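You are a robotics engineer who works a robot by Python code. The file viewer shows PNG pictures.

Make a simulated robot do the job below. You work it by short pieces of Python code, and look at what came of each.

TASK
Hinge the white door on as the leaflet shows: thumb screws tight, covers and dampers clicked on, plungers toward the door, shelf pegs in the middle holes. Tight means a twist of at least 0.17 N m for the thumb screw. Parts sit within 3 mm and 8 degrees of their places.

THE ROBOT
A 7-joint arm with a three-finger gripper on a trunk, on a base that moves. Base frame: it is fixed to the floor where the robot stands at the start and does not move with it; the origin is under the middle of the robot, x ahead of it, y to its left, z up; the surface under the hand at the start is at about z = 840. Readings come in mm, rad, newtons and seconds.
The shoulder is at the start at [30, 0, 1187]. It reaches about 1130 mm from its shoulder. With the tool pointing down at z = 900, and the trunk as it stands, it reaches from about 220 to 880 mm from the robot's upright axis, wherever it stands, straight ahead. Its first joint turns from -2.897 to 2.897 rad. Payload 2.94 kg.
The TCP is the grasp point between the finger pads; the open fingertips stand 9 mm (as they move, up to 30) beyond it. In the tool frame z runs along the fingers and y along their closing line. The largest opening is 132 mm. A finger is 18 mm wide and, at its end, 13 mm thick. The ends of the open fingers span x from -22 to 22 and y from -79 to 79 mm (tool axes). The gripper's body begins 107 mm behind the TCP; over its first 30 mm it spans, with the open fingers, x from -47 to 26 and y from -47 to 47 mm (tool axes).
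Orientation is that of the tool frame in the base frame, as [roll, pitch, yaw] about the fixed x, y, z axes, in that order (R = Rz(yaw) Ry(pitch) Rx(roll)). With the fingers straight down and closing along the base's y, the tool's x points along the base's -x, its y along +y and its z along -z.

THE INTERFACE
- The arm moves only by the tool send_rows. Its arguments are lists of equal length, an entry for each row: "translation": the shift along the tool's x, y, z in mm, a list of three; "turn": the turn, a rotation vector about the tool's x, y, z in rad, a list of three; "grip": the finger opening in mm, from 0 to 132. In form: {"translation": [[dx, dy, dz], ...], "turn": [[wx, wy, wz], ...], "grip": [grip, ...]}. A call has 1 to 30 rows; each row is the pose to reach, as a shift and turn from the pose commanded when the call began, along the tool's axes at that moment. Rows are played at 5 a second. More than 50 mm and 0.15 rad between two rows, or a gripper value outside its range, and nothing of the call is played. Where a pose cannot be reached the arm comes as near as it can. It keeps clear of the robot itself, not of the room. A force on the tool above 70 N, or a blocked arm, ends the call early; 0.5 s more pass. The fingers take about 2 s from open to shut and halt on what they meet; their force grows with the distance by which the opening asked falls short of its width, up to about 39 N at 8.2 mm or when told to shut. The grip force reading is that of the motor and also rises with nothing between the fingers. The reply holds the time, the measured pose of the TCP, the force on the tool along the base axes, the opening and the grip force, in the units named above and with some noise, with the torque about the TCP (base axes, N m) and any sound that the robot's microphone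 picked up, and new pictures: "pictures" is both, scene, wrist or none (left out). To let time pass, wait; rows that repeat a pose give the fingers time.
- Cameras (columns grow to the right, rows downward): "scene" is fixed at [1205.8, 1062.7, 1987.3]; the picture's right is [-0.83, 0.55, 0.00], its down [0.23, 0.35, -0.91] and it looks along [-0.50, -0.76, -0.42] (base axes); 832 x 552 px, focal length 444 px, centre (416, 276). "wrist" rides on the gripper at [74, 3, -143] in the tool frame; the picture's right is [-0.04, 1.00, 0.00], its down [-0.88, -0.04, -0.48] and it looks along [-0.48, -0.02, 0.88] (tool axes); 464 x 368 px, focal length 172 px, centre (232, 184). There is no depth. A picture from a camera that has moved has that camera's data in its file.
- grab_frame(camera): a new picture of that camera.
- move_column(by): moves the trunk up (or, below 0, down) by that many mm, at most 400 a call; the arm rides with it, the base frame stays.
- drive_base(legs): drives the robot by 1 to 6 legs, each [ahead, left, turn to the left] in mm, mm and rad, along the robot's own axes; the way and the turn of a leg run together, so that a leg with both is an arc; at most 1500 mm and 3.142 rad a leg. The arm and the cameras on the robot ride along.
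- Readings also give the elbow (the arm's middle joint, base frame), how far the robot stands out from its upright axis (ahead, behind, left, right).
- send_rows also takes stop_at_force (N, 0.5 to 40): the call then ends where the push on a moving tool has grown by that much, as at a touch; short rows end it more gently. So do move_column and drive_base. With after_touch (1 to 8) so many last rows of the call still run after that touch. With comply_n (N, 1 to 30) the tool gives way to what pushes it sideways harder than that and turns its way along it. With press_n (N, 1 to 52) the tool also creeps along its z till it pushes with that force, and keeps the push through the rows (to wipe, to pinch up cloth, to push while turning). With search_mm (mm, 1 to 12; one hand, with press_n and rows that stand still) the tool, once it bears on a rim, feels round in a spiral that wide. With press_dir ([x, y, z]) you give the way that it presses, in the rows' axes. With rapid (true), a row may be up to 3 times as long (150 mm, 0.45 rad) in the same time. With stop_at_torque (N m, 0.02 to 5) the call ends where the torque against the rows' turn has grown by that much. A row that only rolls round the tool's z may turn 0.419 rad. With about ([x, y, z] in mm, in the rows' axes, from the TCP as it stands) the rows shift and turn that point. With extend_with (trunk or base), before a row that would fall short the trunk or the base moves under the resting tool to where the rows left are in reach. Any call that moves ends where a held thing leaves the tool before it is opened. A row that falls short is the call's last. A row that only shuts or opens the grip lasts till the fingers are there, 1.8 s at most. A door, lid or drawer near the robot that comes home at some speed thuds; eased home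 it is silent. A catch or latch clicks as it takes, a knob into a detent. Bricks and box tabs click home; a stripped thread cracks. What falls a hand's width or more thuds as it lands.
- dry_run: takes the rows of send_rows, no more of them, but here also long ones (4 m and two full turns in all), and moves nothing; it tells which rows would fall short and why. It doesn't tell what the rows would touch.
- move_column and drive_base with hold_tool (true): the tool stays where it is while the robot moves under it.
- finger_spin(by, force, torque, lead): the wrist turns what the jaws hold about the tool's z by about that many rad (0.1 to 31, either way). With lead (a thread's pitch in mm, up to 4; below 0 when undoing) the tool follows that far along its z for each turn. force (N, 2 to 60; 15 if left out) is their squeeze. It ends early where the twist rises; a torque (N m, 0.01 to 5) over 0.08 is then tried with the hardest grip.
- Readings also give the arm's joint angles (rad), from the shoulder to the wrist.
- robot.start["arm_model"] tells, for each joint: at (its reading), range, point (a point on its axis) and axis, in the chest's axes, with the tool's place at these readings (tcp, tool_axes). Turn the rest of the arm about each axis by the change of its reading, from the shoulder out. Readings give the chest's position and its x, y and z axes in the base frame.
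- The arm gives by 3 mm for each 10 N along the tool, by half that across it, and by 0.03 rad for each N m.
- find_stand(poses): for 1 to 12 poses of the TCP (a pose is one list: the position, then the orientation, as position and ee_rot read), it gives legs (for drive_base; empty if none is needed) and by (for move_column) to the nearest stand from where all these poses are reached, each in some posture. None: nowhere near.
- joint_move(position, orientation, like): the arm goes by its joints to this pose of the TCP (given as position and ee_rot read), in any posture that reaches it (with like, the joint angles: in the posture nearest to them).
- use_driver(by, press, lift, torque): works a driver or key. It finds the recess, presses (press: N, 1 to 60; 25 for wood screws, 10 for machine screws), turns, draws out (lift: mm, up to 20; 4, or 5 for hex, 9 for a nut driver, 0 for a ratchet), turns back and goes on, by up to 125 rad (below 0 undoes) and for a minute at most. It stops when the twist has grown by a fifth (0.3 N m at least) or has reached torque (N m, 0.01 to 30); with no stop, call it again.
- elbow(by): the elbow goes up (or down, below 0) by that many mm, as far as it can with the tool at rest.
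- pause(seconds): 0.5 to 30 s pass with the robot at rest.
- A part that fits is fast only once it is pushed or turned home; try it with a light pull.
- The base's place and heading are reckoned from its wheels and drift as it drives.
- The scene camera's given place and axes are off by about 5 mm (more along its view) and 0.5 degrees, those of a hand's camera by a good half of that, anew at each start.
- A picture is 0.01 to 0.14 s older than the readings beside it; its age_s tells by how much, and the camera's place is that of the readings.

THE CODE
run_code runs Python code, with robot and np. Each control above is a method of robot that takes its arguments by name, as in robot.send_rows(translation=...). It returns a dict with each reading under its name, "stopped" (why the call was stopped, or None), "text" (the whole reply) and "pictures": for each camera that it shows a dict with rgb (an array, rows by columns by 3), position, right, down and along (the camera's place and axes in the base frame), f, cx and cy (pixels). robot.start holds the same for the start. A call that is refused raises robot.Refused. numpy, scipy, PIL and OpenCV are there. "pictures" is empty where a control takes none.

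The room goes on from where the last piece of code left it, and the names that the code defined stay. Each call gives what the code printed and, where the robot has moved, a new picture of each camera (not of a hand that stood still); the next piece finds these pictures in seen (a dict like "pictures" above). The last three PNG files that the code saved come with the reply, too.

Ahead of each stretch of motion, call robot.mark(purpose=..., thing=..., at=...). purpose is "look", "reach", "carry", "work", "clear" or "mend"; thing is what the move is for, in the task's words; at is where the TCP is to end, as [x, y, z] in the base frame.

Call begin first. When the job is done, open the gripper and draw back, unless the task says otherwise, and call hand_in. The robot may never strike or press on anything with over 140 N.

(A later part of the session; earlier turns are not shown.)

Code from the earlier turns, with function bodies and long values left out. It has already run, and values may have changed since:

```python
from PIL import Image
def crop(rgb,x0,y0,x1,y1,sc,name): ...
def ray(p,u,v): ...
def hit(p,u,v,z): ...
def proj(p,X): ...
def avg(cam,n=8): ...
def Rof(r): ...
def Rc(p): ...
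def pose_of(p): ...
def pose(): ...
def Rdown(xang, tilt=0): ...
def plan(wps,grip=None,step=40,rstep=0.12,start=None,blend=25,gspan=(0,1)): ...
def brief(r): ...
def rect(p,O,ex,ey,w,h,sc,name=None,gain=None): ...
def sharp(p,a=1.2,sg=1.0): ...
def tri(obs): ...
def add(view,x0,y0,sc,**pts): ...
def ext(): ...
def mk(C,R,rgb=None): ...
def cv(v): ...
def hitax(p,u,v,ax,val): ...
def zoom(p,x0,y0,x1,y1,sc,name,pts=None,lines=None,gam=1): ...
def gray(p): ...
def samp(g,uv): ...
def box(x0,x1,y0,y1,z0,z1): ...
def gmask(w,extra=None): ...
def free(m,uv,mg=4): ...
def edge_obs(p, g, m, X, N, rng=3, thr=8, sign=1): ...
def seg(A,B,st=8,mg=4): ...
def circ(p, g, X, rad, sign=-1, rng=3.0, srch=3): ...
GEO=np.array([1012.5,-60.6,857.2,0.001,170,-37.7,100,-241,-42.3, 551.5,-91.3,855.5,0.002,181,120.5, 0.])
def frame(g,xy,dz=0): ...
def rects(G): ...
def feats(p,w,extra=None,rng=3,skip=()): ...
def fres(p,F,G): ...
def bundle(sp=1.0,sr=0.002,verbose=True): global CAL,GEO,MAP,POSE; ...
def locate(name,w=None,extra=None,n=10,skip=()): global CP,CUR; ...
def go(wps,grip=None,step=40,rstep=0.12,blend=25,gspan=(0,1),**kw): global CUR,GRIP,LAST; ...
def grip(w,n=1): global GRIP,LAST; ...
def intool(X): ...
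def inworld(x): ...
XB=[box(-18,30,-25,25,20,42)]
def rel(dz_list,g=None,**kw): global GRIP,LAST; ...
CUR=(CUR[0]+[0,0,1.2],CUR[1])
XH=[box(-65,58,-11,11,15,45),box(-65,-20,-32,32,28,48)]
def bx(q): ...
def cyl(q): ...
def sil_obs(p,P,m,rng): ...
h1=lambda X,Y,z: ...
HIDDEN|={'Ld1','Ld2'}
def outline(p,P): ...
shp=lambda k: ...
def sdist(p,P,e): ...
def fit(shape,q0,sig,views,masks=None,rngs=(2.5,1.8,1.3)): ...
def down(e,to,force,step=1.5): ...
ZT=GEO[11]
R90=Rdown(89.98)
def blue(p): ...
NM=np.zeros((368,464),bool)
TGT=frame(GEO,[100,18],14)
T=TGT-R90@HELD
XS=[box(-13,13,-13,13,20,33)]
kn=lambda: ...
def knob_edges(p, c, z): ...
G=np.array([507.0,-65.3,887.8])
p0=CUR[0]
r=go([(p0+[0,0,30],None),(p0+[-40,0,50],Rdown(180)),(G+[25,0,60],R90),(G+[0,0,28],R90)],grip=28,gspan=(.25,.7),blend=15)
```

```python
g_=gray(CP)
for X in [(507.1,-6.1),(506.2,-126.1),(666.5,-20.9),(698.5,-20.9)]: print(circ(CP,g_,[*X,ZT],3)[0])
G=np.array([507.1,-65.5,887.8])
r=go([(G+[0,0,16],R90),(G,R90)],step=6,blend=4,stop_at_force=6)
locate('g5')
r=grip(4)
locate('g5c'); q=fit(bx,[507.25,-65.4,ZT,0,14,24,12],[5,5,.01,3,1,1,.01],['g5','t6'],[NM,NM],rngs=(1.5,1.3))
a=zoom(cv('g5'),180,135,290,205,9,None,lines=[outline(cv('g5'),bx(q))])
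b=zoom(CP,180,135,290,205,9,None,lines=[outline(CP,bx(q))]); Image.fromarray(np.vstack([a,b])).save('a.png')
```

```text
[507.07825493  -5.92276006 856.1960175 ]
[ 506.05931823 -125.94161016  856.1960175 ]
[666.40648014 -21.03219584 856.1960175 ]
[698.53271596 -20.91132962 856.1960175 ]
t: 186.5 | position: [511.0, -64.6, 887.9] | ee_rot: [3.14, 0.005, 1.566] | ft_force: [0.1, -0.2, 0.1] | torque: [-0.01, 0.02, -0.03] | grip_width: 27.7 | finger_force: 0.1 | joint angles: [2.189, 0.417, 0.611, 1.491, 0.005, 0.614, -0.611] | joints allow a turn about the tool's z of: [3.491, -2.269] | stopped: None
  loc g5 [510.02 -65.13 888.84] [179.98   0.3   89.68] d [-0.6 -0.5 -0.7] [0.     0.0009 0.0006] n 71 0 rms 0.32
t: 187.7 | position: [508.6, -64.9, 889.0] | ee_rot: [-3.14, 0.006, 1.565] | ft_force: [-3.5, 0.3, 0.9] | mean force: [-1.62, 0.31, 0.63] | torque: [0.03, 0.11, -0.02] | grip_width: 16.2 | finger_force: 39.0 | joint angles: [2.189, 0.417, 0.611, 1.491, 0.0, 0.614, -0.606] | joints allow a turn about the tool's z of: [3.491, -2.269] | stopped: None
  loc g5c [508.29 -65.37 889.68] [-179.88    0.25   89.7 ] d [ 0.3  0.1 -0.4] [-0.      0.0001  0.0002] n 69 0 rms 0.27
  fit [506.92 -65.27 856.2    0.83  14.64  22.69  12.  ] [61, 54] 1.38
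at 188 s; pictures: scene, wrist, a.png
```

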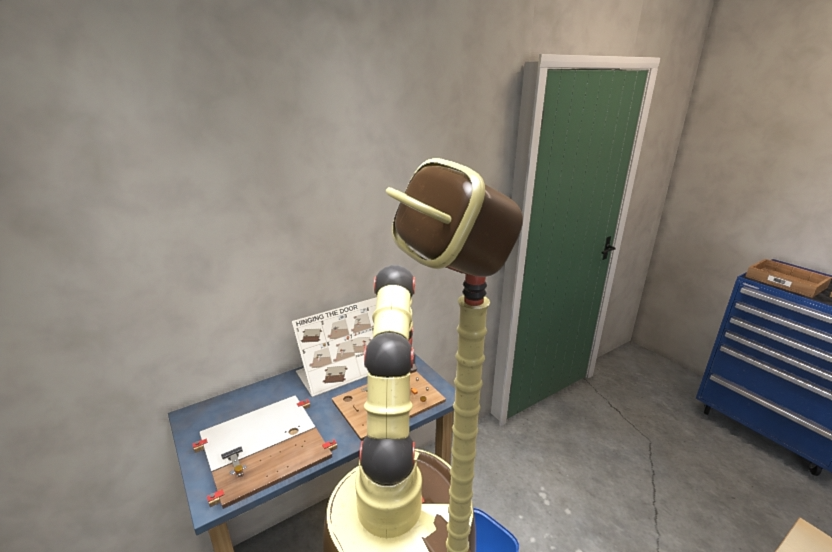

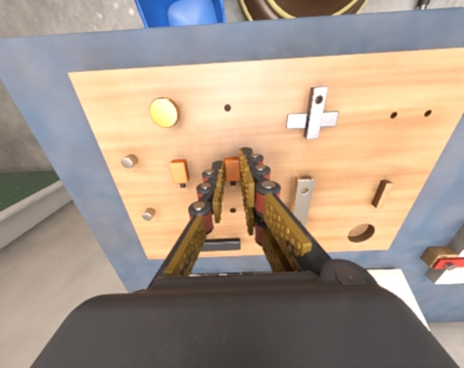

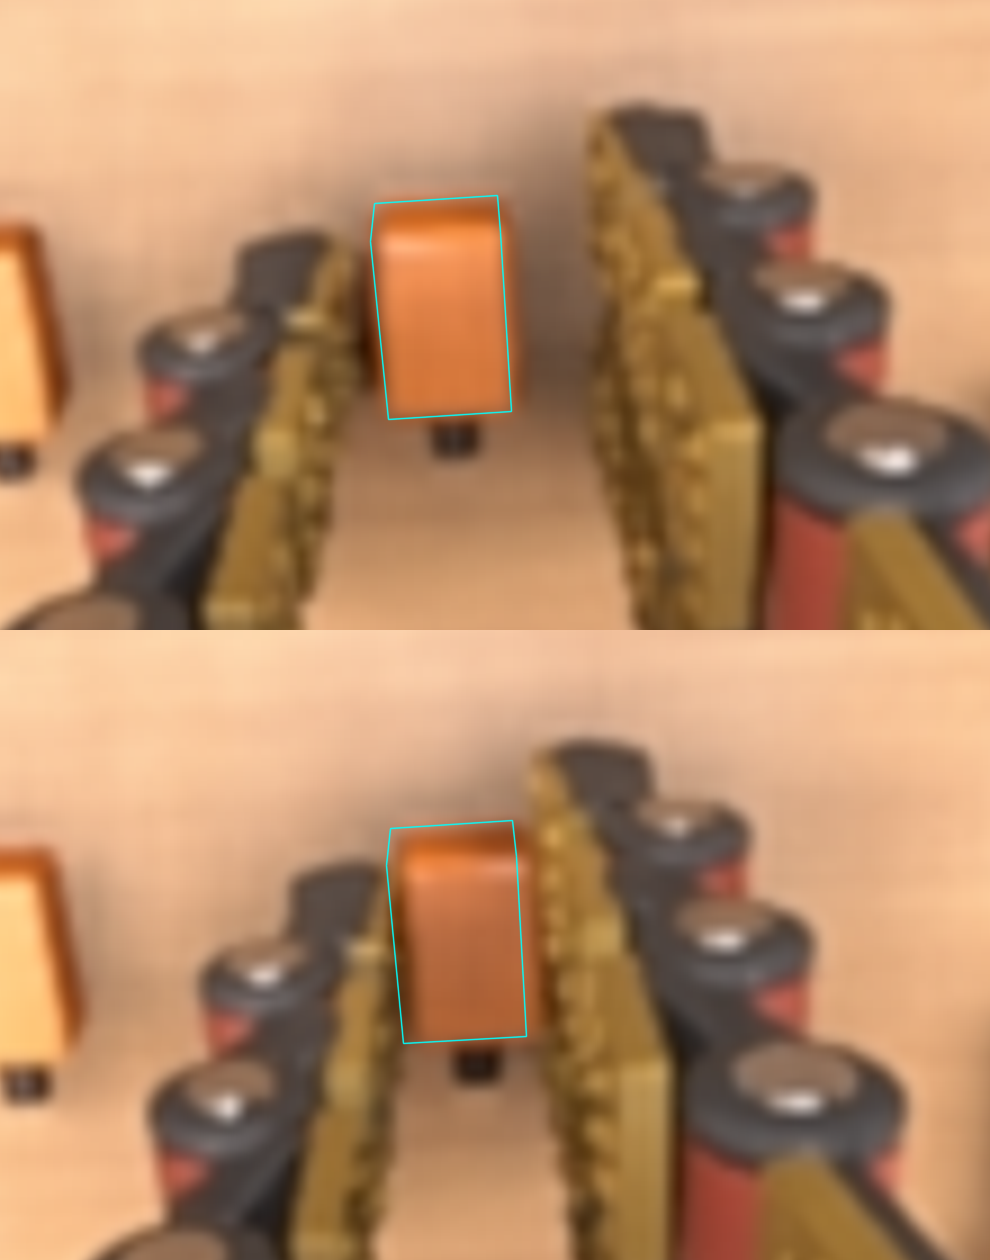

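```python
HELD=intool([508.2,-65.9,ZT]); print(HELD)
TGT=frame(GEO,[100,-28],14)
for v in ['h3','h3a','h3d']: p=cv(v); print(circ(p,gray(p),TGT,2.7)[0]-TGT)
T=TGT-R90@HELD; print(T)
robot.mark(purpose="carry",thing="damper",at=T.tolist())
p0=CUR[0]
r=go([(p0+[-1.5,0,2],None),(p0+[-1.5,0,16],None)],step=6,blend=1)
r=go([(p0+[10,0,62],R90),(T+[-25,0,50],R90),(T+[0,0,20],R90)],blend=20)
XD=[box(-22,14,-9,9,18,36)]
locate('h5',extra=XD); print(inworld(HELD)-TGT)
dm=lambda:inworld(box(-12,12,-8,8,-12,0)+HELD)
zoom(CP,180,115,290,215,9,'a.png',gam=.9,pts=[TGT],lines=[outline(CP,dm())]);
```

```text
[-0.38405187 -0.02082711 33.48581928]
[-0.16225748  0.07796749  0.        ]
[0.0130997  0.99200577 0.        ]
[-0.06681709  0.80599122  0.        ]
[1112.49998631  -88.68249863  905.88768484]
t: 189.1 | position: [508.1, -66.0, 904.6] | ee_rot: [3.139, 0.006, 1.563] | ft_force: [0.0, -0.6, 0.7] | torque: [0.05, 0.01, 0.02] | grip_width: 16.2 | finger_force: 38.7 | joint angles: [2.192, 0.398, 0.599, 1.496, 0.007, 0.642, -0.614] | joints allow a turn about the tool's z of: [3.491, -2.269] | stopped: None
t: 193.8 | position: [1115.2, -89.1, 924.6] | ee_rot: [3.136, -0.002, 1.573] | ft_force: [-0.6, 0.2, -1.1] | torque: [0.01, -0.02, -0.02] | grip_width: 16.2 | finger_force: 38.7 | joint angles: [1.087, 0.335, 0.6, 1.546, 0.009, 0.654, 0.478] | joints allow a turn about the tool's z of: [2.443, -3.491] | stopped: None
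  loc h5 [1114.04  -88.82  925.65] [179.66  -0.09  90.18] d [-0.  -0.4 -0.9] [ 0.0015 -0.0008  0.0004] n 88 10 rms 0.47
[ 1.73976415 -0.08121853 19.76303238]
at 194 s; pictures: scene, wrist, a.png
```

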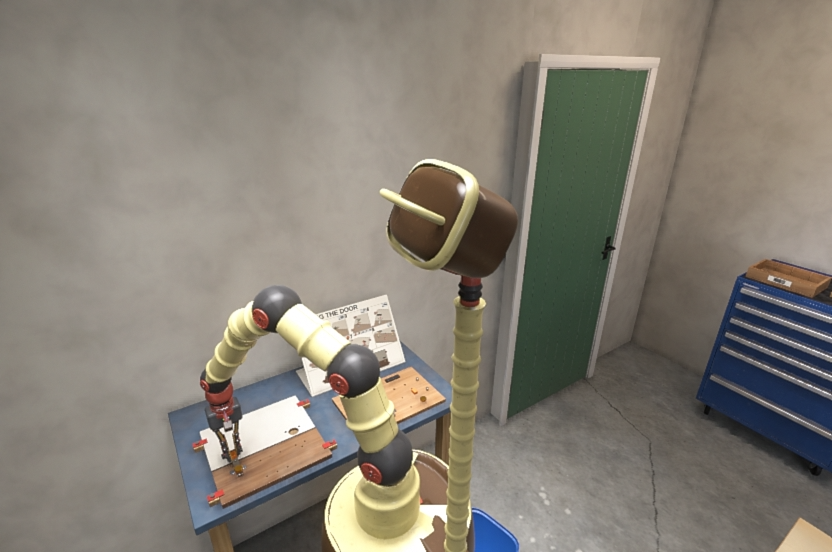

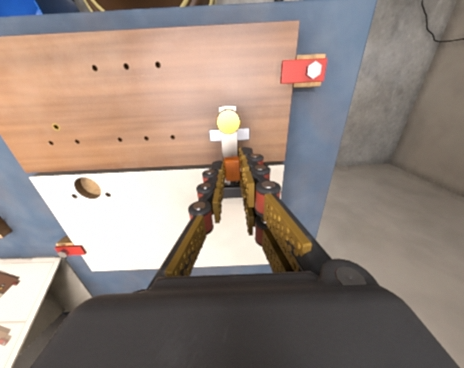

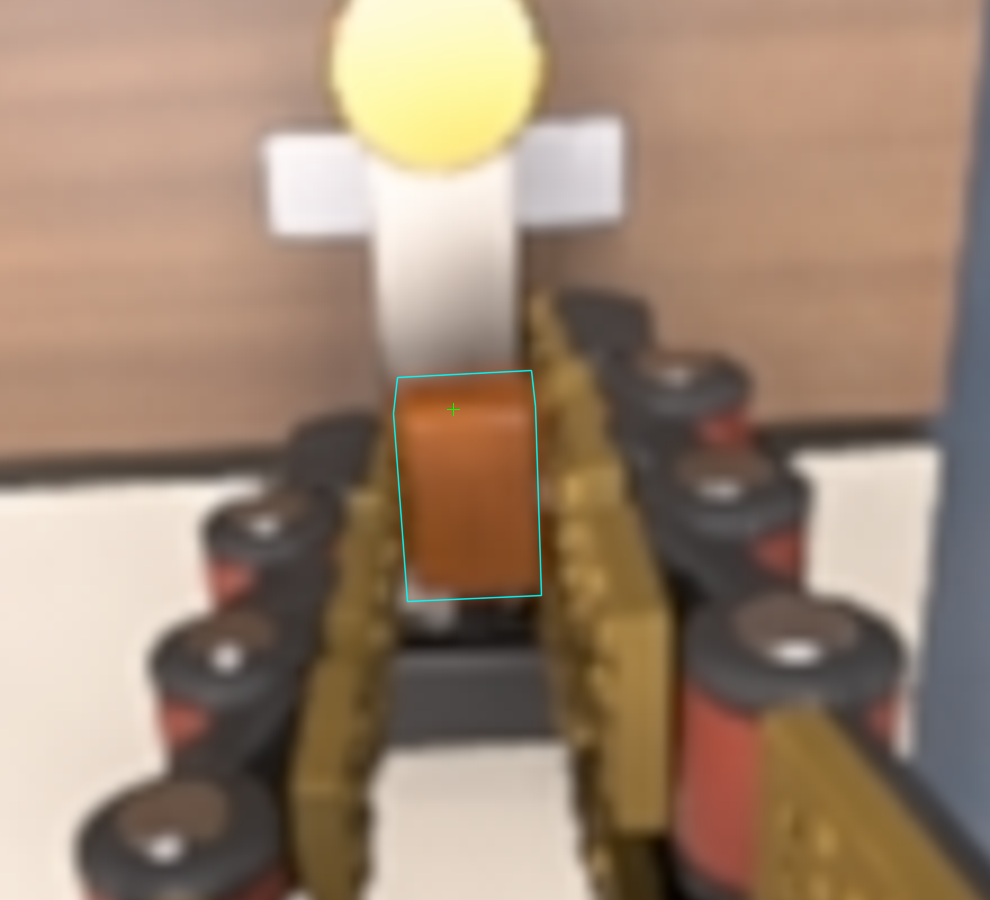

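```python
HELD=np.array([-.2,.25,33.5]); T=TGT-R90@HELD
def nudge(to,gain=0.7,name='n',extra=None):
    e=inworld(HELD)-TGT
    go([(CUR[0]-[gain*e[0],gain*e[1],e[2]-to],None)],step=3)
    locate(name,extra=extra); e=inworld(HELD)-TGT; print('  err',e.round(2)); return e
e=nudge(11,extra=XD)
r=down(e*[.7,.7,1],-2.5,12)
locate('h5b',extra=XD); print(inworld(HELD)-TGT)
zoom(CP,180,115,290,215,9,'a.png',gam=.9,pts=[TGT],lines=[outline(CP,dm())]);
```

```text
t: 194.9 | position: [1113.2, -88.2, 915.5] | ee_rot: [3.137, -0.002, 1.573] | ft_force: [1.3, -0.1, 0.1] | torque: [0.0, 0.02, -0.01] | grip_width: 16.2 | finger_force: 39.3 | joint angles: [1.091, 0.346, 0.607, 1.543, 0.009, 0.641, 0.476] | joints allow a turn about the tool's z of: [2.443, -3.491] | stopped: None
  loc n [1112.28  -88.88  916.79] [179.73  -0.11  90.18] d [ 0.1 -0.4 -0. ] [0.0005 0.0006 0.0003] n 79 10 rms 0.51
  err [ 0.21  0.05 10.89]
t: 197.3 | position: [1111.5, -89.0, 905.7] | ee_rot: [3.133, -0.002, 1.573] | ft_force: [-0.4, 3.5, 3.0] | torque: [0.0, -0.11, 0.03] | grip_width: 16.2 | finger_force: 38.8 | joint angles: [1.091, 0.365, 0.616, 1.536, 0.014, 0.621, 0.471] | joints allow a turn about the tool's z of: [2.443, -3.491] | heard: snap | stopped: None
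  loc h5b [1112.3   -88.76  904.88] [179.58  -0.17  90.18] d [-0.2  0.3 -0.4] [ 0.      0.0003 -0.0003] n 76 10 rms 0.37
[ 0.31746406  0.21285577 -1.016813  ]
at 197 s; pictures: scene, wrist, a.png
```

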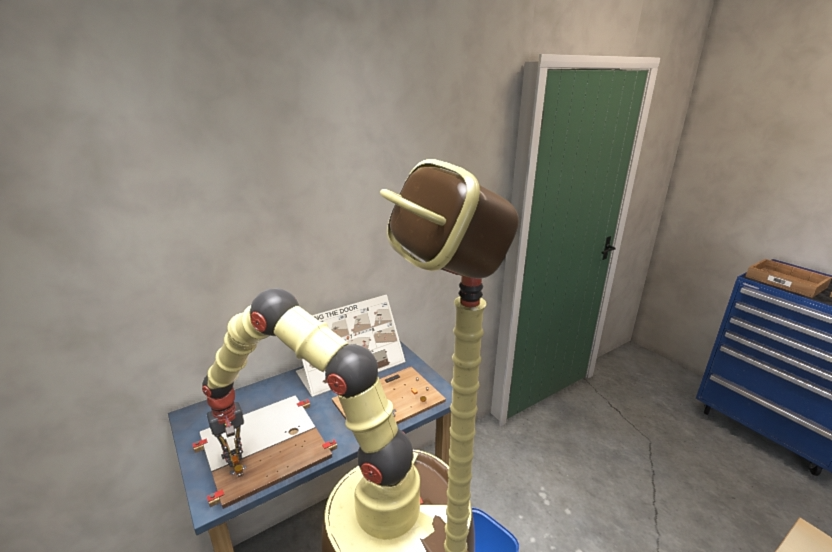

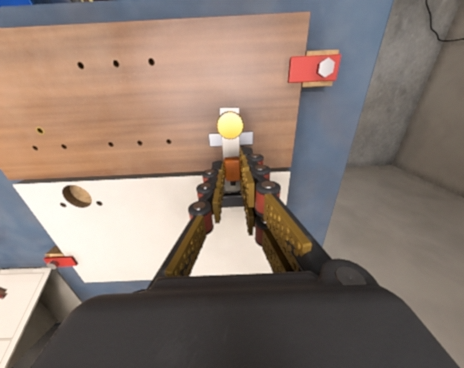

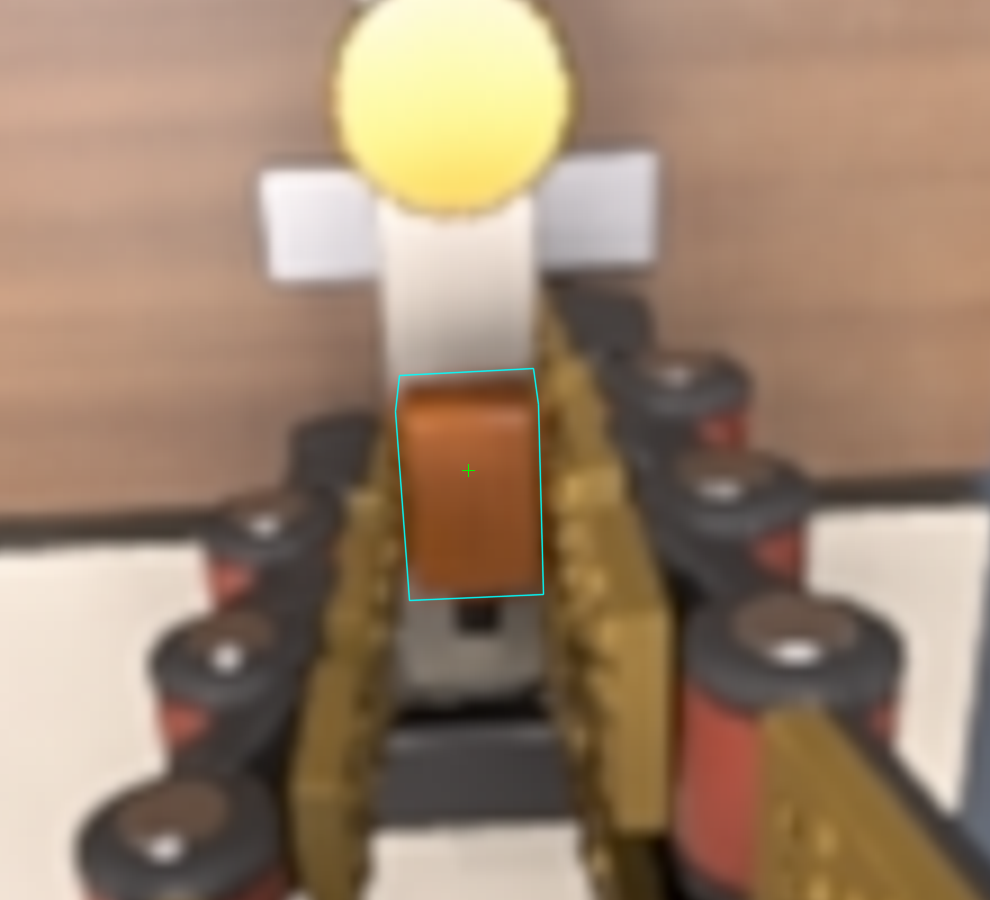

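```python
robot.mark(purpose="work",thing="damper",at=T.tolist())
r=rel([2,2.5,-1,-3.3,-3.5,-3.5])
locate('h5c',extra=XD); print(inworld(HELD)-TGT)
```

```text
t: 198.6 | position: [1111.5, -88.9, 905.6] | ee_rot: [3.135, -0.003, 1.575] | ft_force: [0.7, 1.9, -5.0] | torque: [-0.02, -0.11, -0.03] | grip_width: 16.0 | finger_force: 39.0 | joint angles: [1.091, 0.361, 0.618, 1.539, 0.012, 0.62, 0.471] | joints allow a turn about the tool's z of: [2.443, -3.491] | stopped: None
  loc h5c [1112.27  -88.7   904.77] [179.59  -0.16  90.2 ] d [-0.1  0.4 -0.4] [ 0.0001  0.0003 -0.0003] n 76 10 rms 0.36
[ 0.2765757   0.26154926 -1.13336234]
at 199 s; pictures: scene, wrist
```

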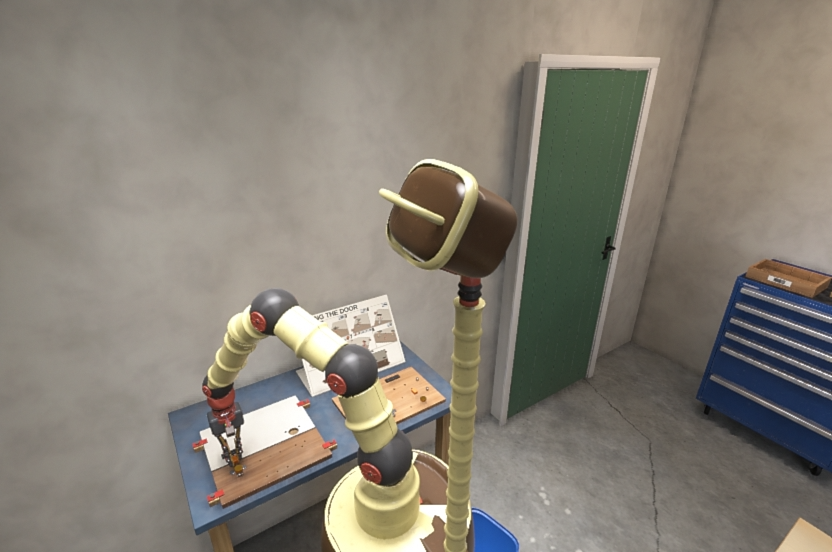

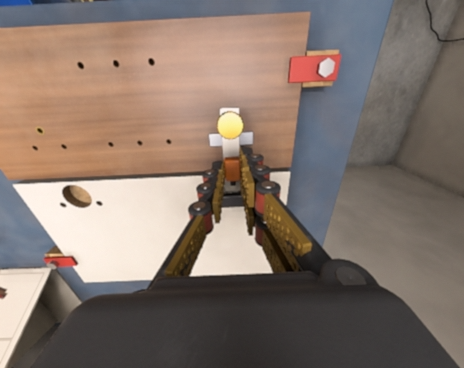

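```python
robot.mark(purpose="clear",thing="damper",at=(T+[0,0,30]).tolist())
r=rel([1.2,1.3,1.3],[12,22,27])
G=np.array([587.2,-20.9,888.6])
robot.mark(purpose="reach",thing="mounting plate",at=G.tolist())
r=go([(T+[0,0,28],R90),(T+[-40,5,48],R90),(G+[30,0,60],R90),(G+[0,0,45],R90),(G+[0,0,20],R90)],blend=15)
locate('t7'); zoom(CP,180,115,290,215,9,'b.png',pts=[MAP['pBh']]);
def approach(G,gain=.65,force=4,over=0):
    e=CUR[0]-G; p=CUR[0]-[gain*e[0],gain*e[1],0]
    return go([(p-[0,0,e[2]*.4],None),(p-[0,0,e[2]+over],None)],step=5,blend=3,stop_at_force=force)
r=approach(G,over=1.5,force=3)
locate('g6'); zoom(CP,180,115,290,215,9,'a.png',pts=[MAP['pBh']]);
```

```text
t: 199.9 | position: [1112.3, -88.8, 904.9] | ee_rot: [3.141, -0.006, 1.574] | ft_force: [0.8, 0.1, -0.4] | torque: [0.0, -0.02, -0.01] | grip_width: 27.0 | finger_force: 0.2 | joint angles: [1.091, 0.365, 0.613, 1.534, 0.005, 0.632, 0.478] | joints allow a turn about the tool's z of: [2.443, -3.491] | stopped: None
t: 204.6 | position: [588.3, -20.0, 912.4] | ee_rot: [-3.135, -0.003, 1.565] | ft_force: [0.6, -0.2, 0.2] | torque: [0.0, 0.03, -0.01] | grip_width: 27.0 | finger_force: 0.0 | joint angles: [2.11, 0.22, 0.67, 1.703, -0.01, 0.545, -0.518] | joints allow a turn about the tool's z of: [3.491, -2.443] | stopped: None
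  loc t7 [587.51 -19.76 912.49] [-179.72   -0.18   89.72] d [-1.   0.1 -0.2] [-0.     -0.0007  0.0019] n 96 1 rms 0.37
t: 206.7 | position: [586.4, -21.4, 888.5] | ee_rot: [-3.135, -0.003, 1.565] | ft_force: [-0.4, 0.2, 0.2] | torque: [0.0, 0.0, -0.01] | grip_width: 26.3 | finger_force: 0.1 | joint angles: [2.11, 0.26, 0.689, 1.684, -0.01, 0.504, -0.518] | joints allow a turn about the tool's z of: [3.491, -2.443] | stopped in row 7: the force on the tool changed by as much as was asked; the commanded pose now lies on the row's line, as far along as the tool got | stopped: stopped in row 7: the force on the tool changed by as much as was asked; the commanded pose now lies on the row's line, as far along as the tool got
  loc g6 [586.76 -21.15 888.92] [-179.73   -0.11   89.71] d [0.9 0.6 0.2] [0.0011 0.0006 0.0003] n 84 1 rms 0.31
at 207 s; pictures: scene, wrist, b.png, a.png
```

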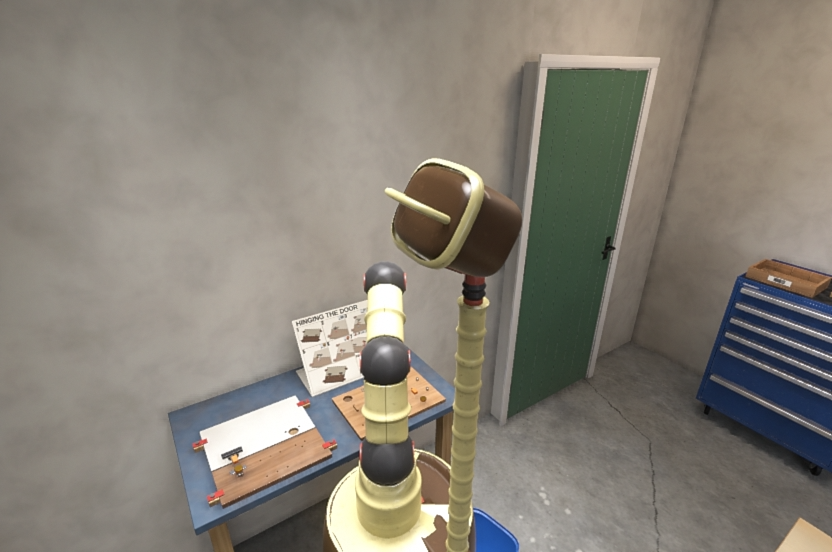

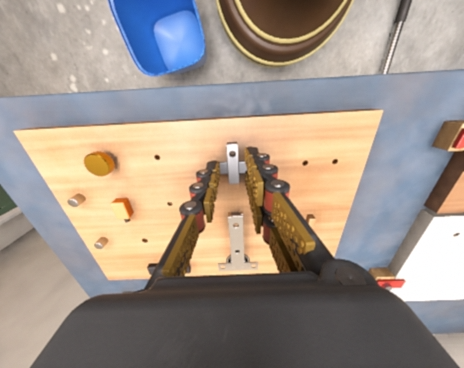

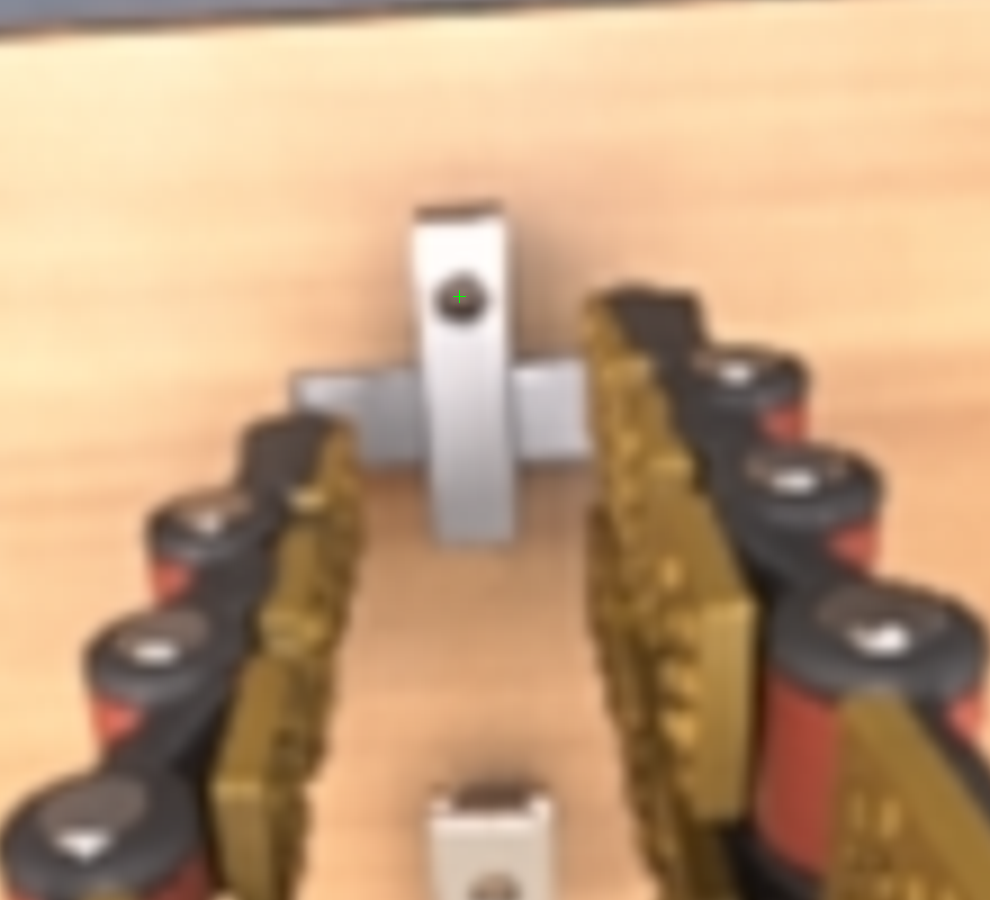

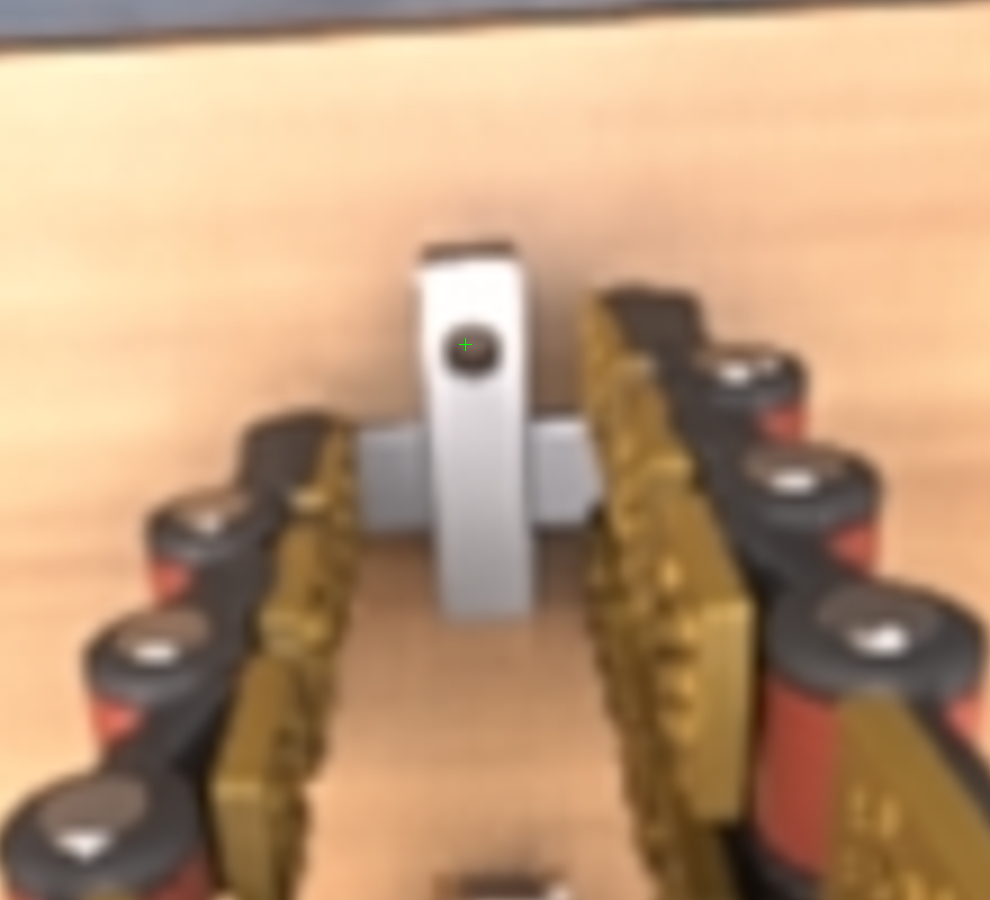

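```python
r=grip(2)
locate('g6c'); hc=circ(CP,gray(CP),MAP['pBh'],3)[0]; print(hc)
FT=[intool(hc)]; HELD=FT[0]+[-17.8,0,9.3]; print(HELD)
TGT=frame(GEO,[-100,0]); T=TGT-R90@HELD; print(T)
robot.mark(purpose="carry",thing="mounting plate",at=T.tolist())
p0=CUR[0]
r=go([(p0+[0,0,14],None)],step=6)
r=go([(p0+[10,0,52],R90),(T+[-20,0,52],R90),(T+[0,0,40],R90),(T+[0,0,17],R90)],blend=15)
locate('h6',extra=XB); zoom(CP,180,115,290,215,9,'a.png',pts=[inworld(FT[0])]);
print(inworld(HELD)-TGT)
```

```text
t: 207.8 | position: [586.2, -21.3, 888.7] | ee_rot: [-3.137, -0.004, 1.565] | ft_force: [-0.4, 0.0, 0.5] | mean force: [0.03, 0.06, -0.07] | torque: [0.0, -0.01, 0.02] | grip_width: 11.2 | finger_force: 34.0 | joint angles: [2.11, 0.26, 0.688, 1.682, -0.01, 0.508, -0.52] | joints allow a turn about the tool's z of: [3.491, -2.443] | stopped: None
  loc g6c [586.67 -21.02 889.15] [-179.8    -0.18   89.71] d [0.9 0.7 0.2] [0.0009 0.0006 0.0003] n 85 1 rms 0.35
[586.79944103  -3.51519842 865.34298065]
[-0.36673818  0.12238579 33.16470284]
[912.36909001 -60.61188416 891.56656841]
t: 209.0 | position: [586.9, -21.3, 902.8] | ee_rot: [-3.137, -0.003, 1.565] | ft_force: [1.1, -0.1, -0.4] | torque: [0.01, -0.02, 0.0] | grip_width: 11.2 | finger_force: 38.2 | joint angles: [2.11, 0.237, 0.677, 1.693, -0.009, 0.531, -0.522] | joints allow a turn about the tool's z of: [3.491, -2.443] | stopped: None
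t: 212.4 | position: [912.9, -60.5, 907.0] | ee_rot: [-3.139, 0.002, 1.575] | ft_force: [-0.4, 0.5, -0.4] | torque: [0.05, 0.01, -0.01] | grip_width: 11.2 | finger_force: 38.8 | joint angles: [1.433, 0.176, 0.698, 1.763, -0.007, 0.499, 0.147] | joints allow a turn about the tool's z of: [2.793, -3.142] | stopped: None
  loc h6 [912.63 -59.84 907.28] [-179.85    0.08   90.19] d [ 0.7  0.4 -0.2] [ 0.0016 -0.0023  0.0005] n 106 6 rms 0.43
[ 0.17561137  0.7315723  15.71156534]
at 212 s; pictures: scene, wrist, a.png
```

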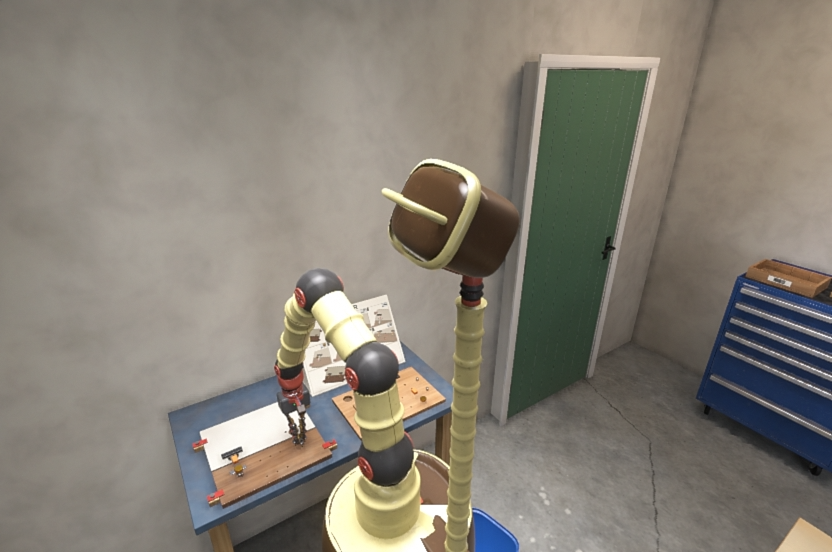

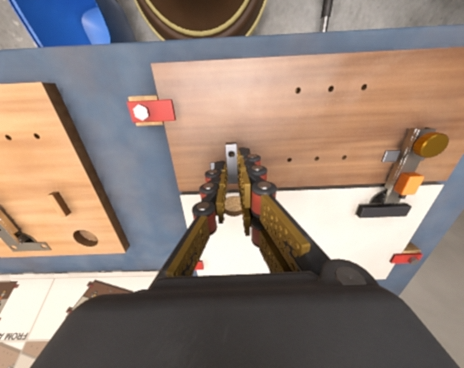

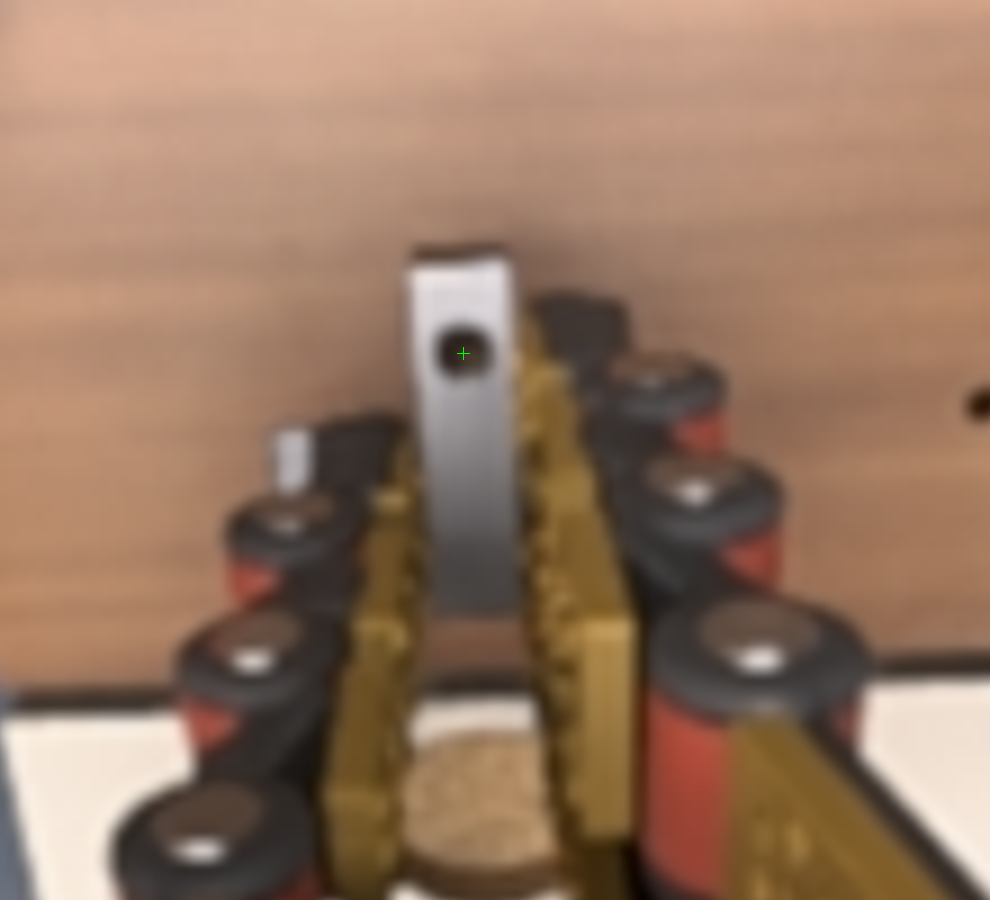

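```python
e=inworld(HELD)-TGT
r=down(e*[.7,.7,1],-4,9,step=2)
locate('h6b',extra=XB); print(inworld(HELD)-TGT)
zoom(CP,345,115,464,235,10,'a.png',gam=.7,lines=[outline(CP,cyl(np.r_[frame(GEO,[100,18],17),23.7,9.15]))]);
```

```text
t: 215.1 | position: [912.6, -60.5, 890.6] | ee_rot: [-3.139, 0.0, 1.575] | ft_force: [0.2, -0.4, 8.6] | torque: [0.23, -0.03, -0.02] | grip_width: 11.2 | finger_force: 39.1 | joint angles: [1.433, 0.208, 0.71, 1.745, -0.009, 0.476, 0.148] | joints allow a turn about the tool's z of: [2.793, -3.142] | stopped: None
  loc h6b [912.76 -60.83 891.17] [-179.74   -0.09   90.17] d [-0.9  0.8  0.4] [ 0.0011 -0.      0.0008] n 99 6 rms 0.46
[ 0.24418988 -0.16412427 -0.4021366 ]
at 215 s; pictures: scene, wrist, a.png
```

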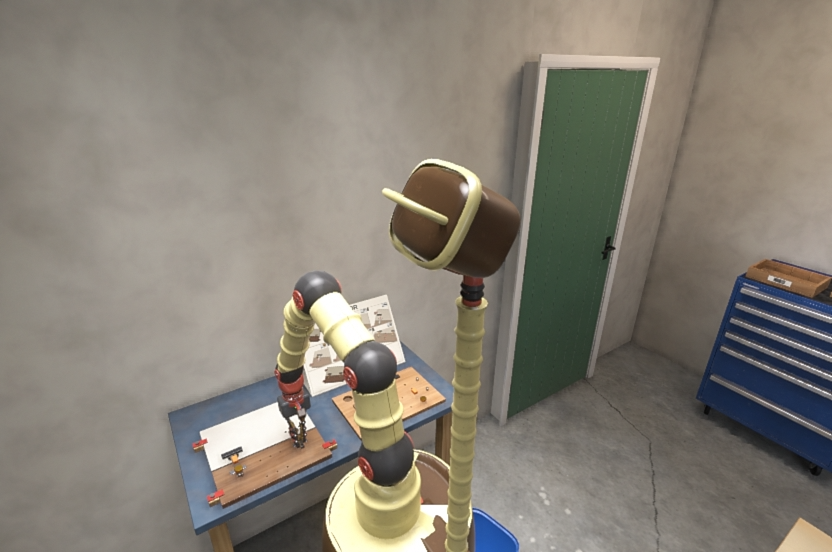

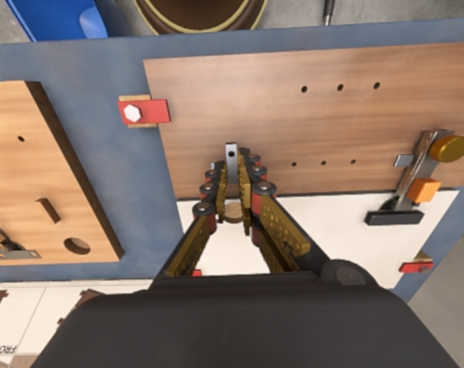

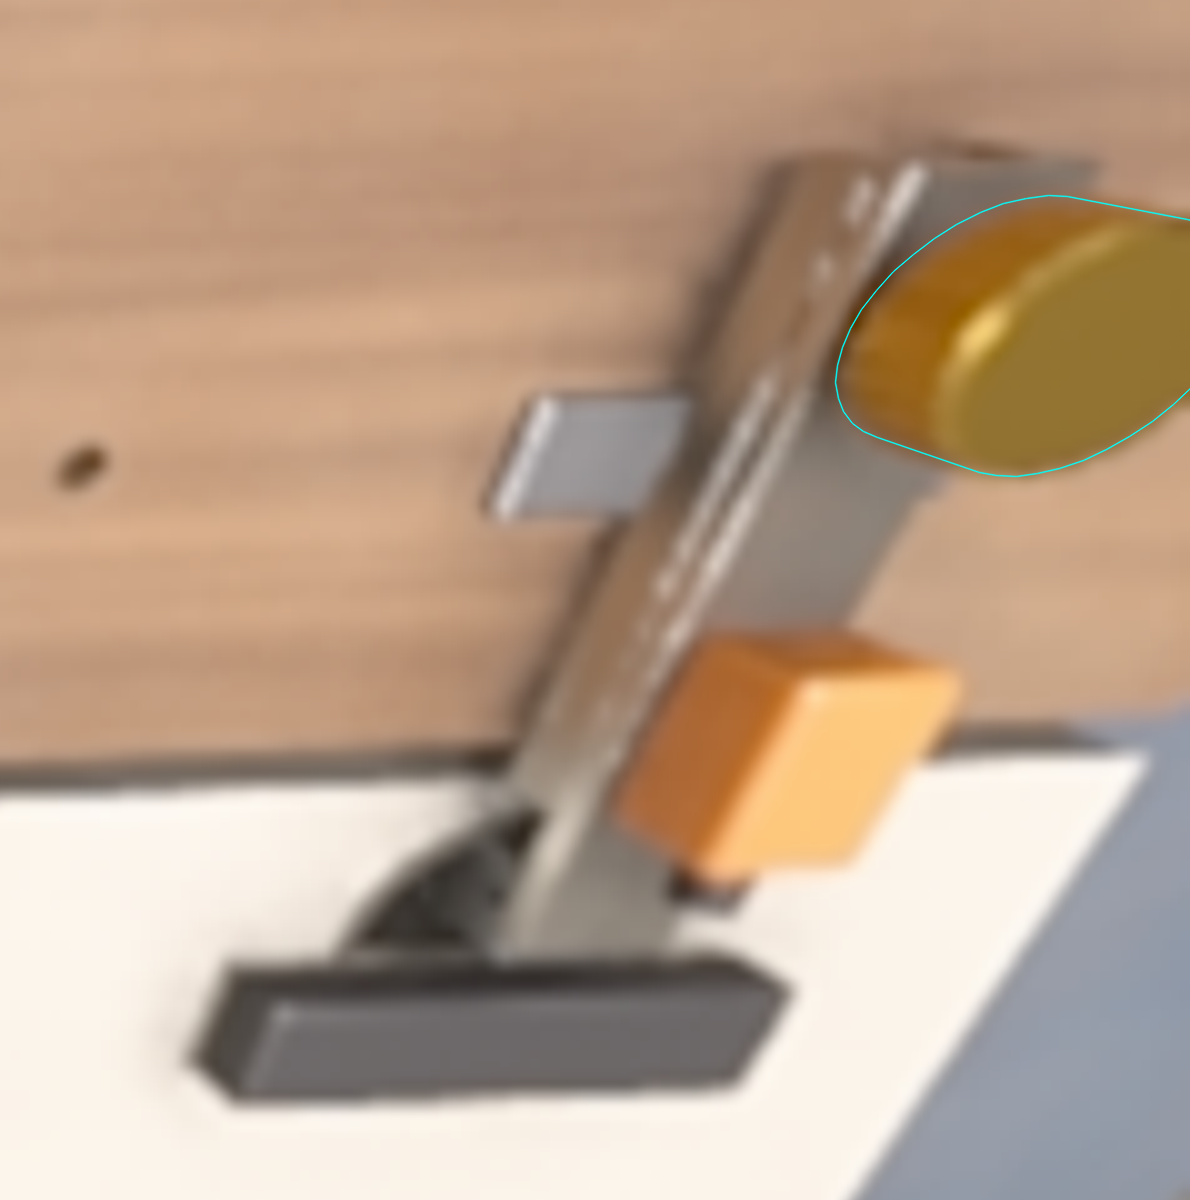

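```python
robot.mark(purpose="clear",thing="mounting plate",at=(T+[0,0,30]).tolist())
r=rel([-3,-4,-4.5,-4.5],[6,18,30,32]); HIDDEN|={'R1','R2'}
G=np.array([587.1,-136.5,891.2])
robot.mark(purpose="reach",thing="hinge",at=G.tolist())
r=go([(T+[0,0,28],R90),(T+[-30,-8,52],R90),(G+[30,5,56],R90),(G+[0,0,45],R90),(G+[0,0,21],R90)],blend=15)
locate('t8')
r=approach(G,force=6)
locate('g7'); zoom(CP,180,100,290,215,9,'a.png',pts=[MAP['hBs'],MAP['hBd']]);
```

```text
t: 216.8 | position: [912.2, -59.0, 892.0] | ee_rot: [3.139, 0.003, 1.572] | ft_force: [0.4, 0.8, 0.3] | torque: [-0.02, 0.02, -0.02] | grip_width: 29.8 | finger_force: 0.0 | joint angles: [1.436, 0.201, 0.712, 1.752, 0.003, 0.473, 0.134] | joints allow a turn about the tool's z of: [2.793, -3.142] | stopped: None
t: 220.5 | position: [586.4, -135.1, 913.5] | ee_rot: [3.138, 0.005, 1.569] | ft_force: [0.4, 0.4, 0.1] | torque: [0.05, 0.01, -0.01] | grip_width: 32.6 | finger_force: 0.0 | joint angles: [2.018, 0.429, 0.574, 1.443, 0.007, 0.688, -0.445] | joints allow a turn about the tool's z of: [3.316, -2.443] | stopped: None
  loc t8 [ 587.1  -135.25  913.46] [179.77   0.21  89.96] d [ 0.3  0.8 -0.6] [0.0006 0.0004 0.0005] n 66 0 rms 0.25
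t: 222.2 | position: [587.7, -135.7, 891.0] | ee_rot: [3.138, 0.004, 1.569] | ft_force: [-1.1, 0.2, -0.3] | torque: [-0.01, -0.01, -0.01] | grip_width: 32.6 | finger_force: 0.0 | joint angles: [2.018, 0.463, 0.588, 1.429, 0.009, 0.654, -0.447] | joints allow a turn about the tool's z of: [3.316, -2.443] | stopped: None
  loc g7 [ 586.9  -135.74  890.76] [179.75   0.14  89.95] d [-0.2  0.8 -0.1] [-0.0002  0.0003 -0.0013] n 57 0 rms 0.61
at 222 s; pictures: scene, wrist, a.png
```

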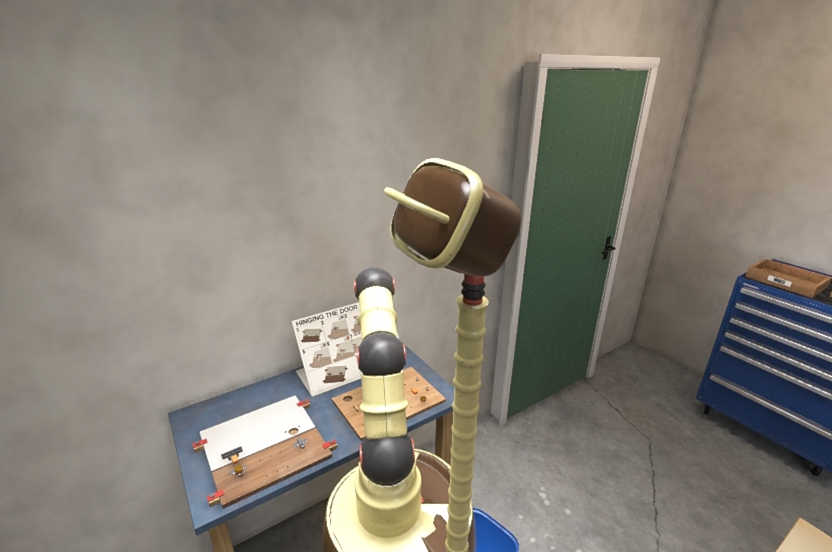

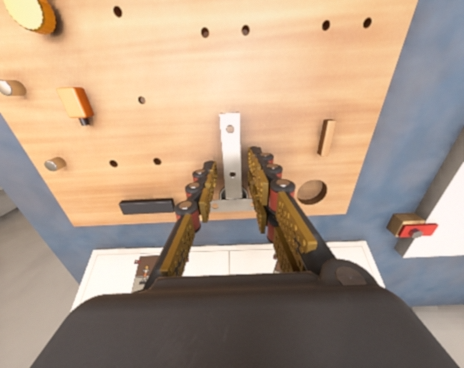

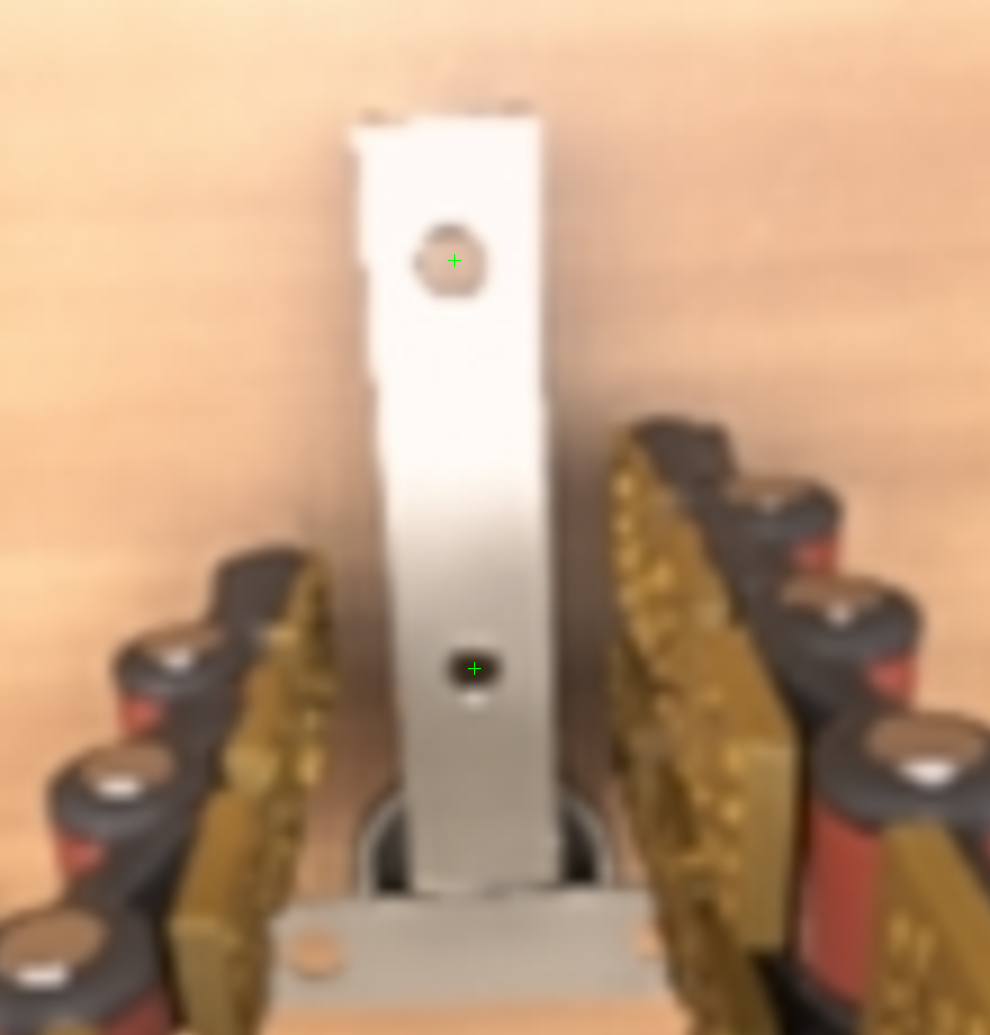

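```python
r=grip(6)
locate('g7c',extra=XH); g_=gray(CP); hs=circ(CP,g_,MAP['hBs'],3)[0]; hd=circ(CP,g_,MAP['hBd'],2.5)[0]; print(hs,hd, circ(CP,g_,[507.1,-65.9,ZT],2.7)[0])
FT=[intool(hs),intool(hd)]; HELD=intool([hd[0],(hd[1]+hs[1]-46)/2,ZT]); print(HELD,FT)
TGT=frame(GEO,[-100.1,-27.8]); T=TGT-R90@HELD; print(T)
robot.mark(purpose="carry",thing="hinge",at=T.tolist())
p0=CUR[0]
r=go([(p0+[0,0,16],None)],step=7)
r=go([(p0+[10,3,58],R90),(T+[-20,-3,58],R90),(T+[0,0,45],R90),(T+[0,0,19],R90)],blend=15)
locate('h7',extra=XH); zoom(CP,180,100,290,215,9,'a.png',pts=[inworld(x) for x in FT]+[frame(GEO,[-100,18],9.3)]);
print(inworld(HELD)-TGT)
```

```text
t: 223.3 | position: [587.6, -136.7, 890.6] | ee_rot: [3.138, 0.004, 1.569] | ft_force: [0.1, 0.3, 0.5] | mean force: [-0.12, 0.14, 0.27] | torque: [0.01, 0.01, -0.05] | grip_width: 17.7 | finger_force: 38.9 | joint angles: [2.018, 0.464, 0.588, 1.428, 0.009, 0.658, -0.445] | joints allow a turn about the tool's z of: [3.316, -2.443] | stopped: None
  loc g7c [ 587.39 -136.3   890.98] [179.72   0.15  89.94] d [ 0.1  0.6 -0.2] [ 0.0003  0.0002 -0.0006] n 55 0 rms 0.38
[588.60208543 -92.66878742 870.08770738] [ 588.02571364 -138.86571069  870.13380423] [506.85554998 -65.8198924  856.1960175 ]
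[-2.37862753  0.47415004 34.79164486] [array([43.68369298,  1.07276191, 20.781516  ]), array([-2.51373921,  0.54171882, 20.85432902])]
[911.90581263 -86.39982551 893.19351043]
t: 224.3 | position: [587.3, -136.3, 905.7] | ee_rot: [3.138, 0.004, 1.569] | ft_force: [-0.8, 0.1, 0.1] | torque: [0.05, 0.02, -0.04] | grip_width: 17.7 | finger_force: 38.9 | joint angles: [2.018, 0.442, 0.578, 1.436, 0.009, 0.681, -0.447] | joints allow a turn about the tool's z of: [3.316, -2.443] | stopped: None
t: 227.9 | position: [910.0, -86.6, 911.9] | ee_rot: [-3.137, 0.0, 1.569] | ft_force: [0.1, 1.0, -0.3] | torque: [0.04, 0.0, 0.02] | grip_width: 17.7 | finger_force: 38.5 | joint angles: [1.445, 0.22, 0.674, 1.696, -0.007, 0.548, 0.141] | joints allow a turn about the tool's z of: [2.793, -3.142] | stopped: None
  loc h7 [910.61 -87.04 912.52] [-179.74   -0.05   89.88] d [-0.2  0.5 -0. ] [-0.     -0.0023  0.0009] n 112 6 rms 0.44
[-1.45707415 -0.60869653 19.32649177]
at 228 s; pictures: scene, wrist, a.png
```

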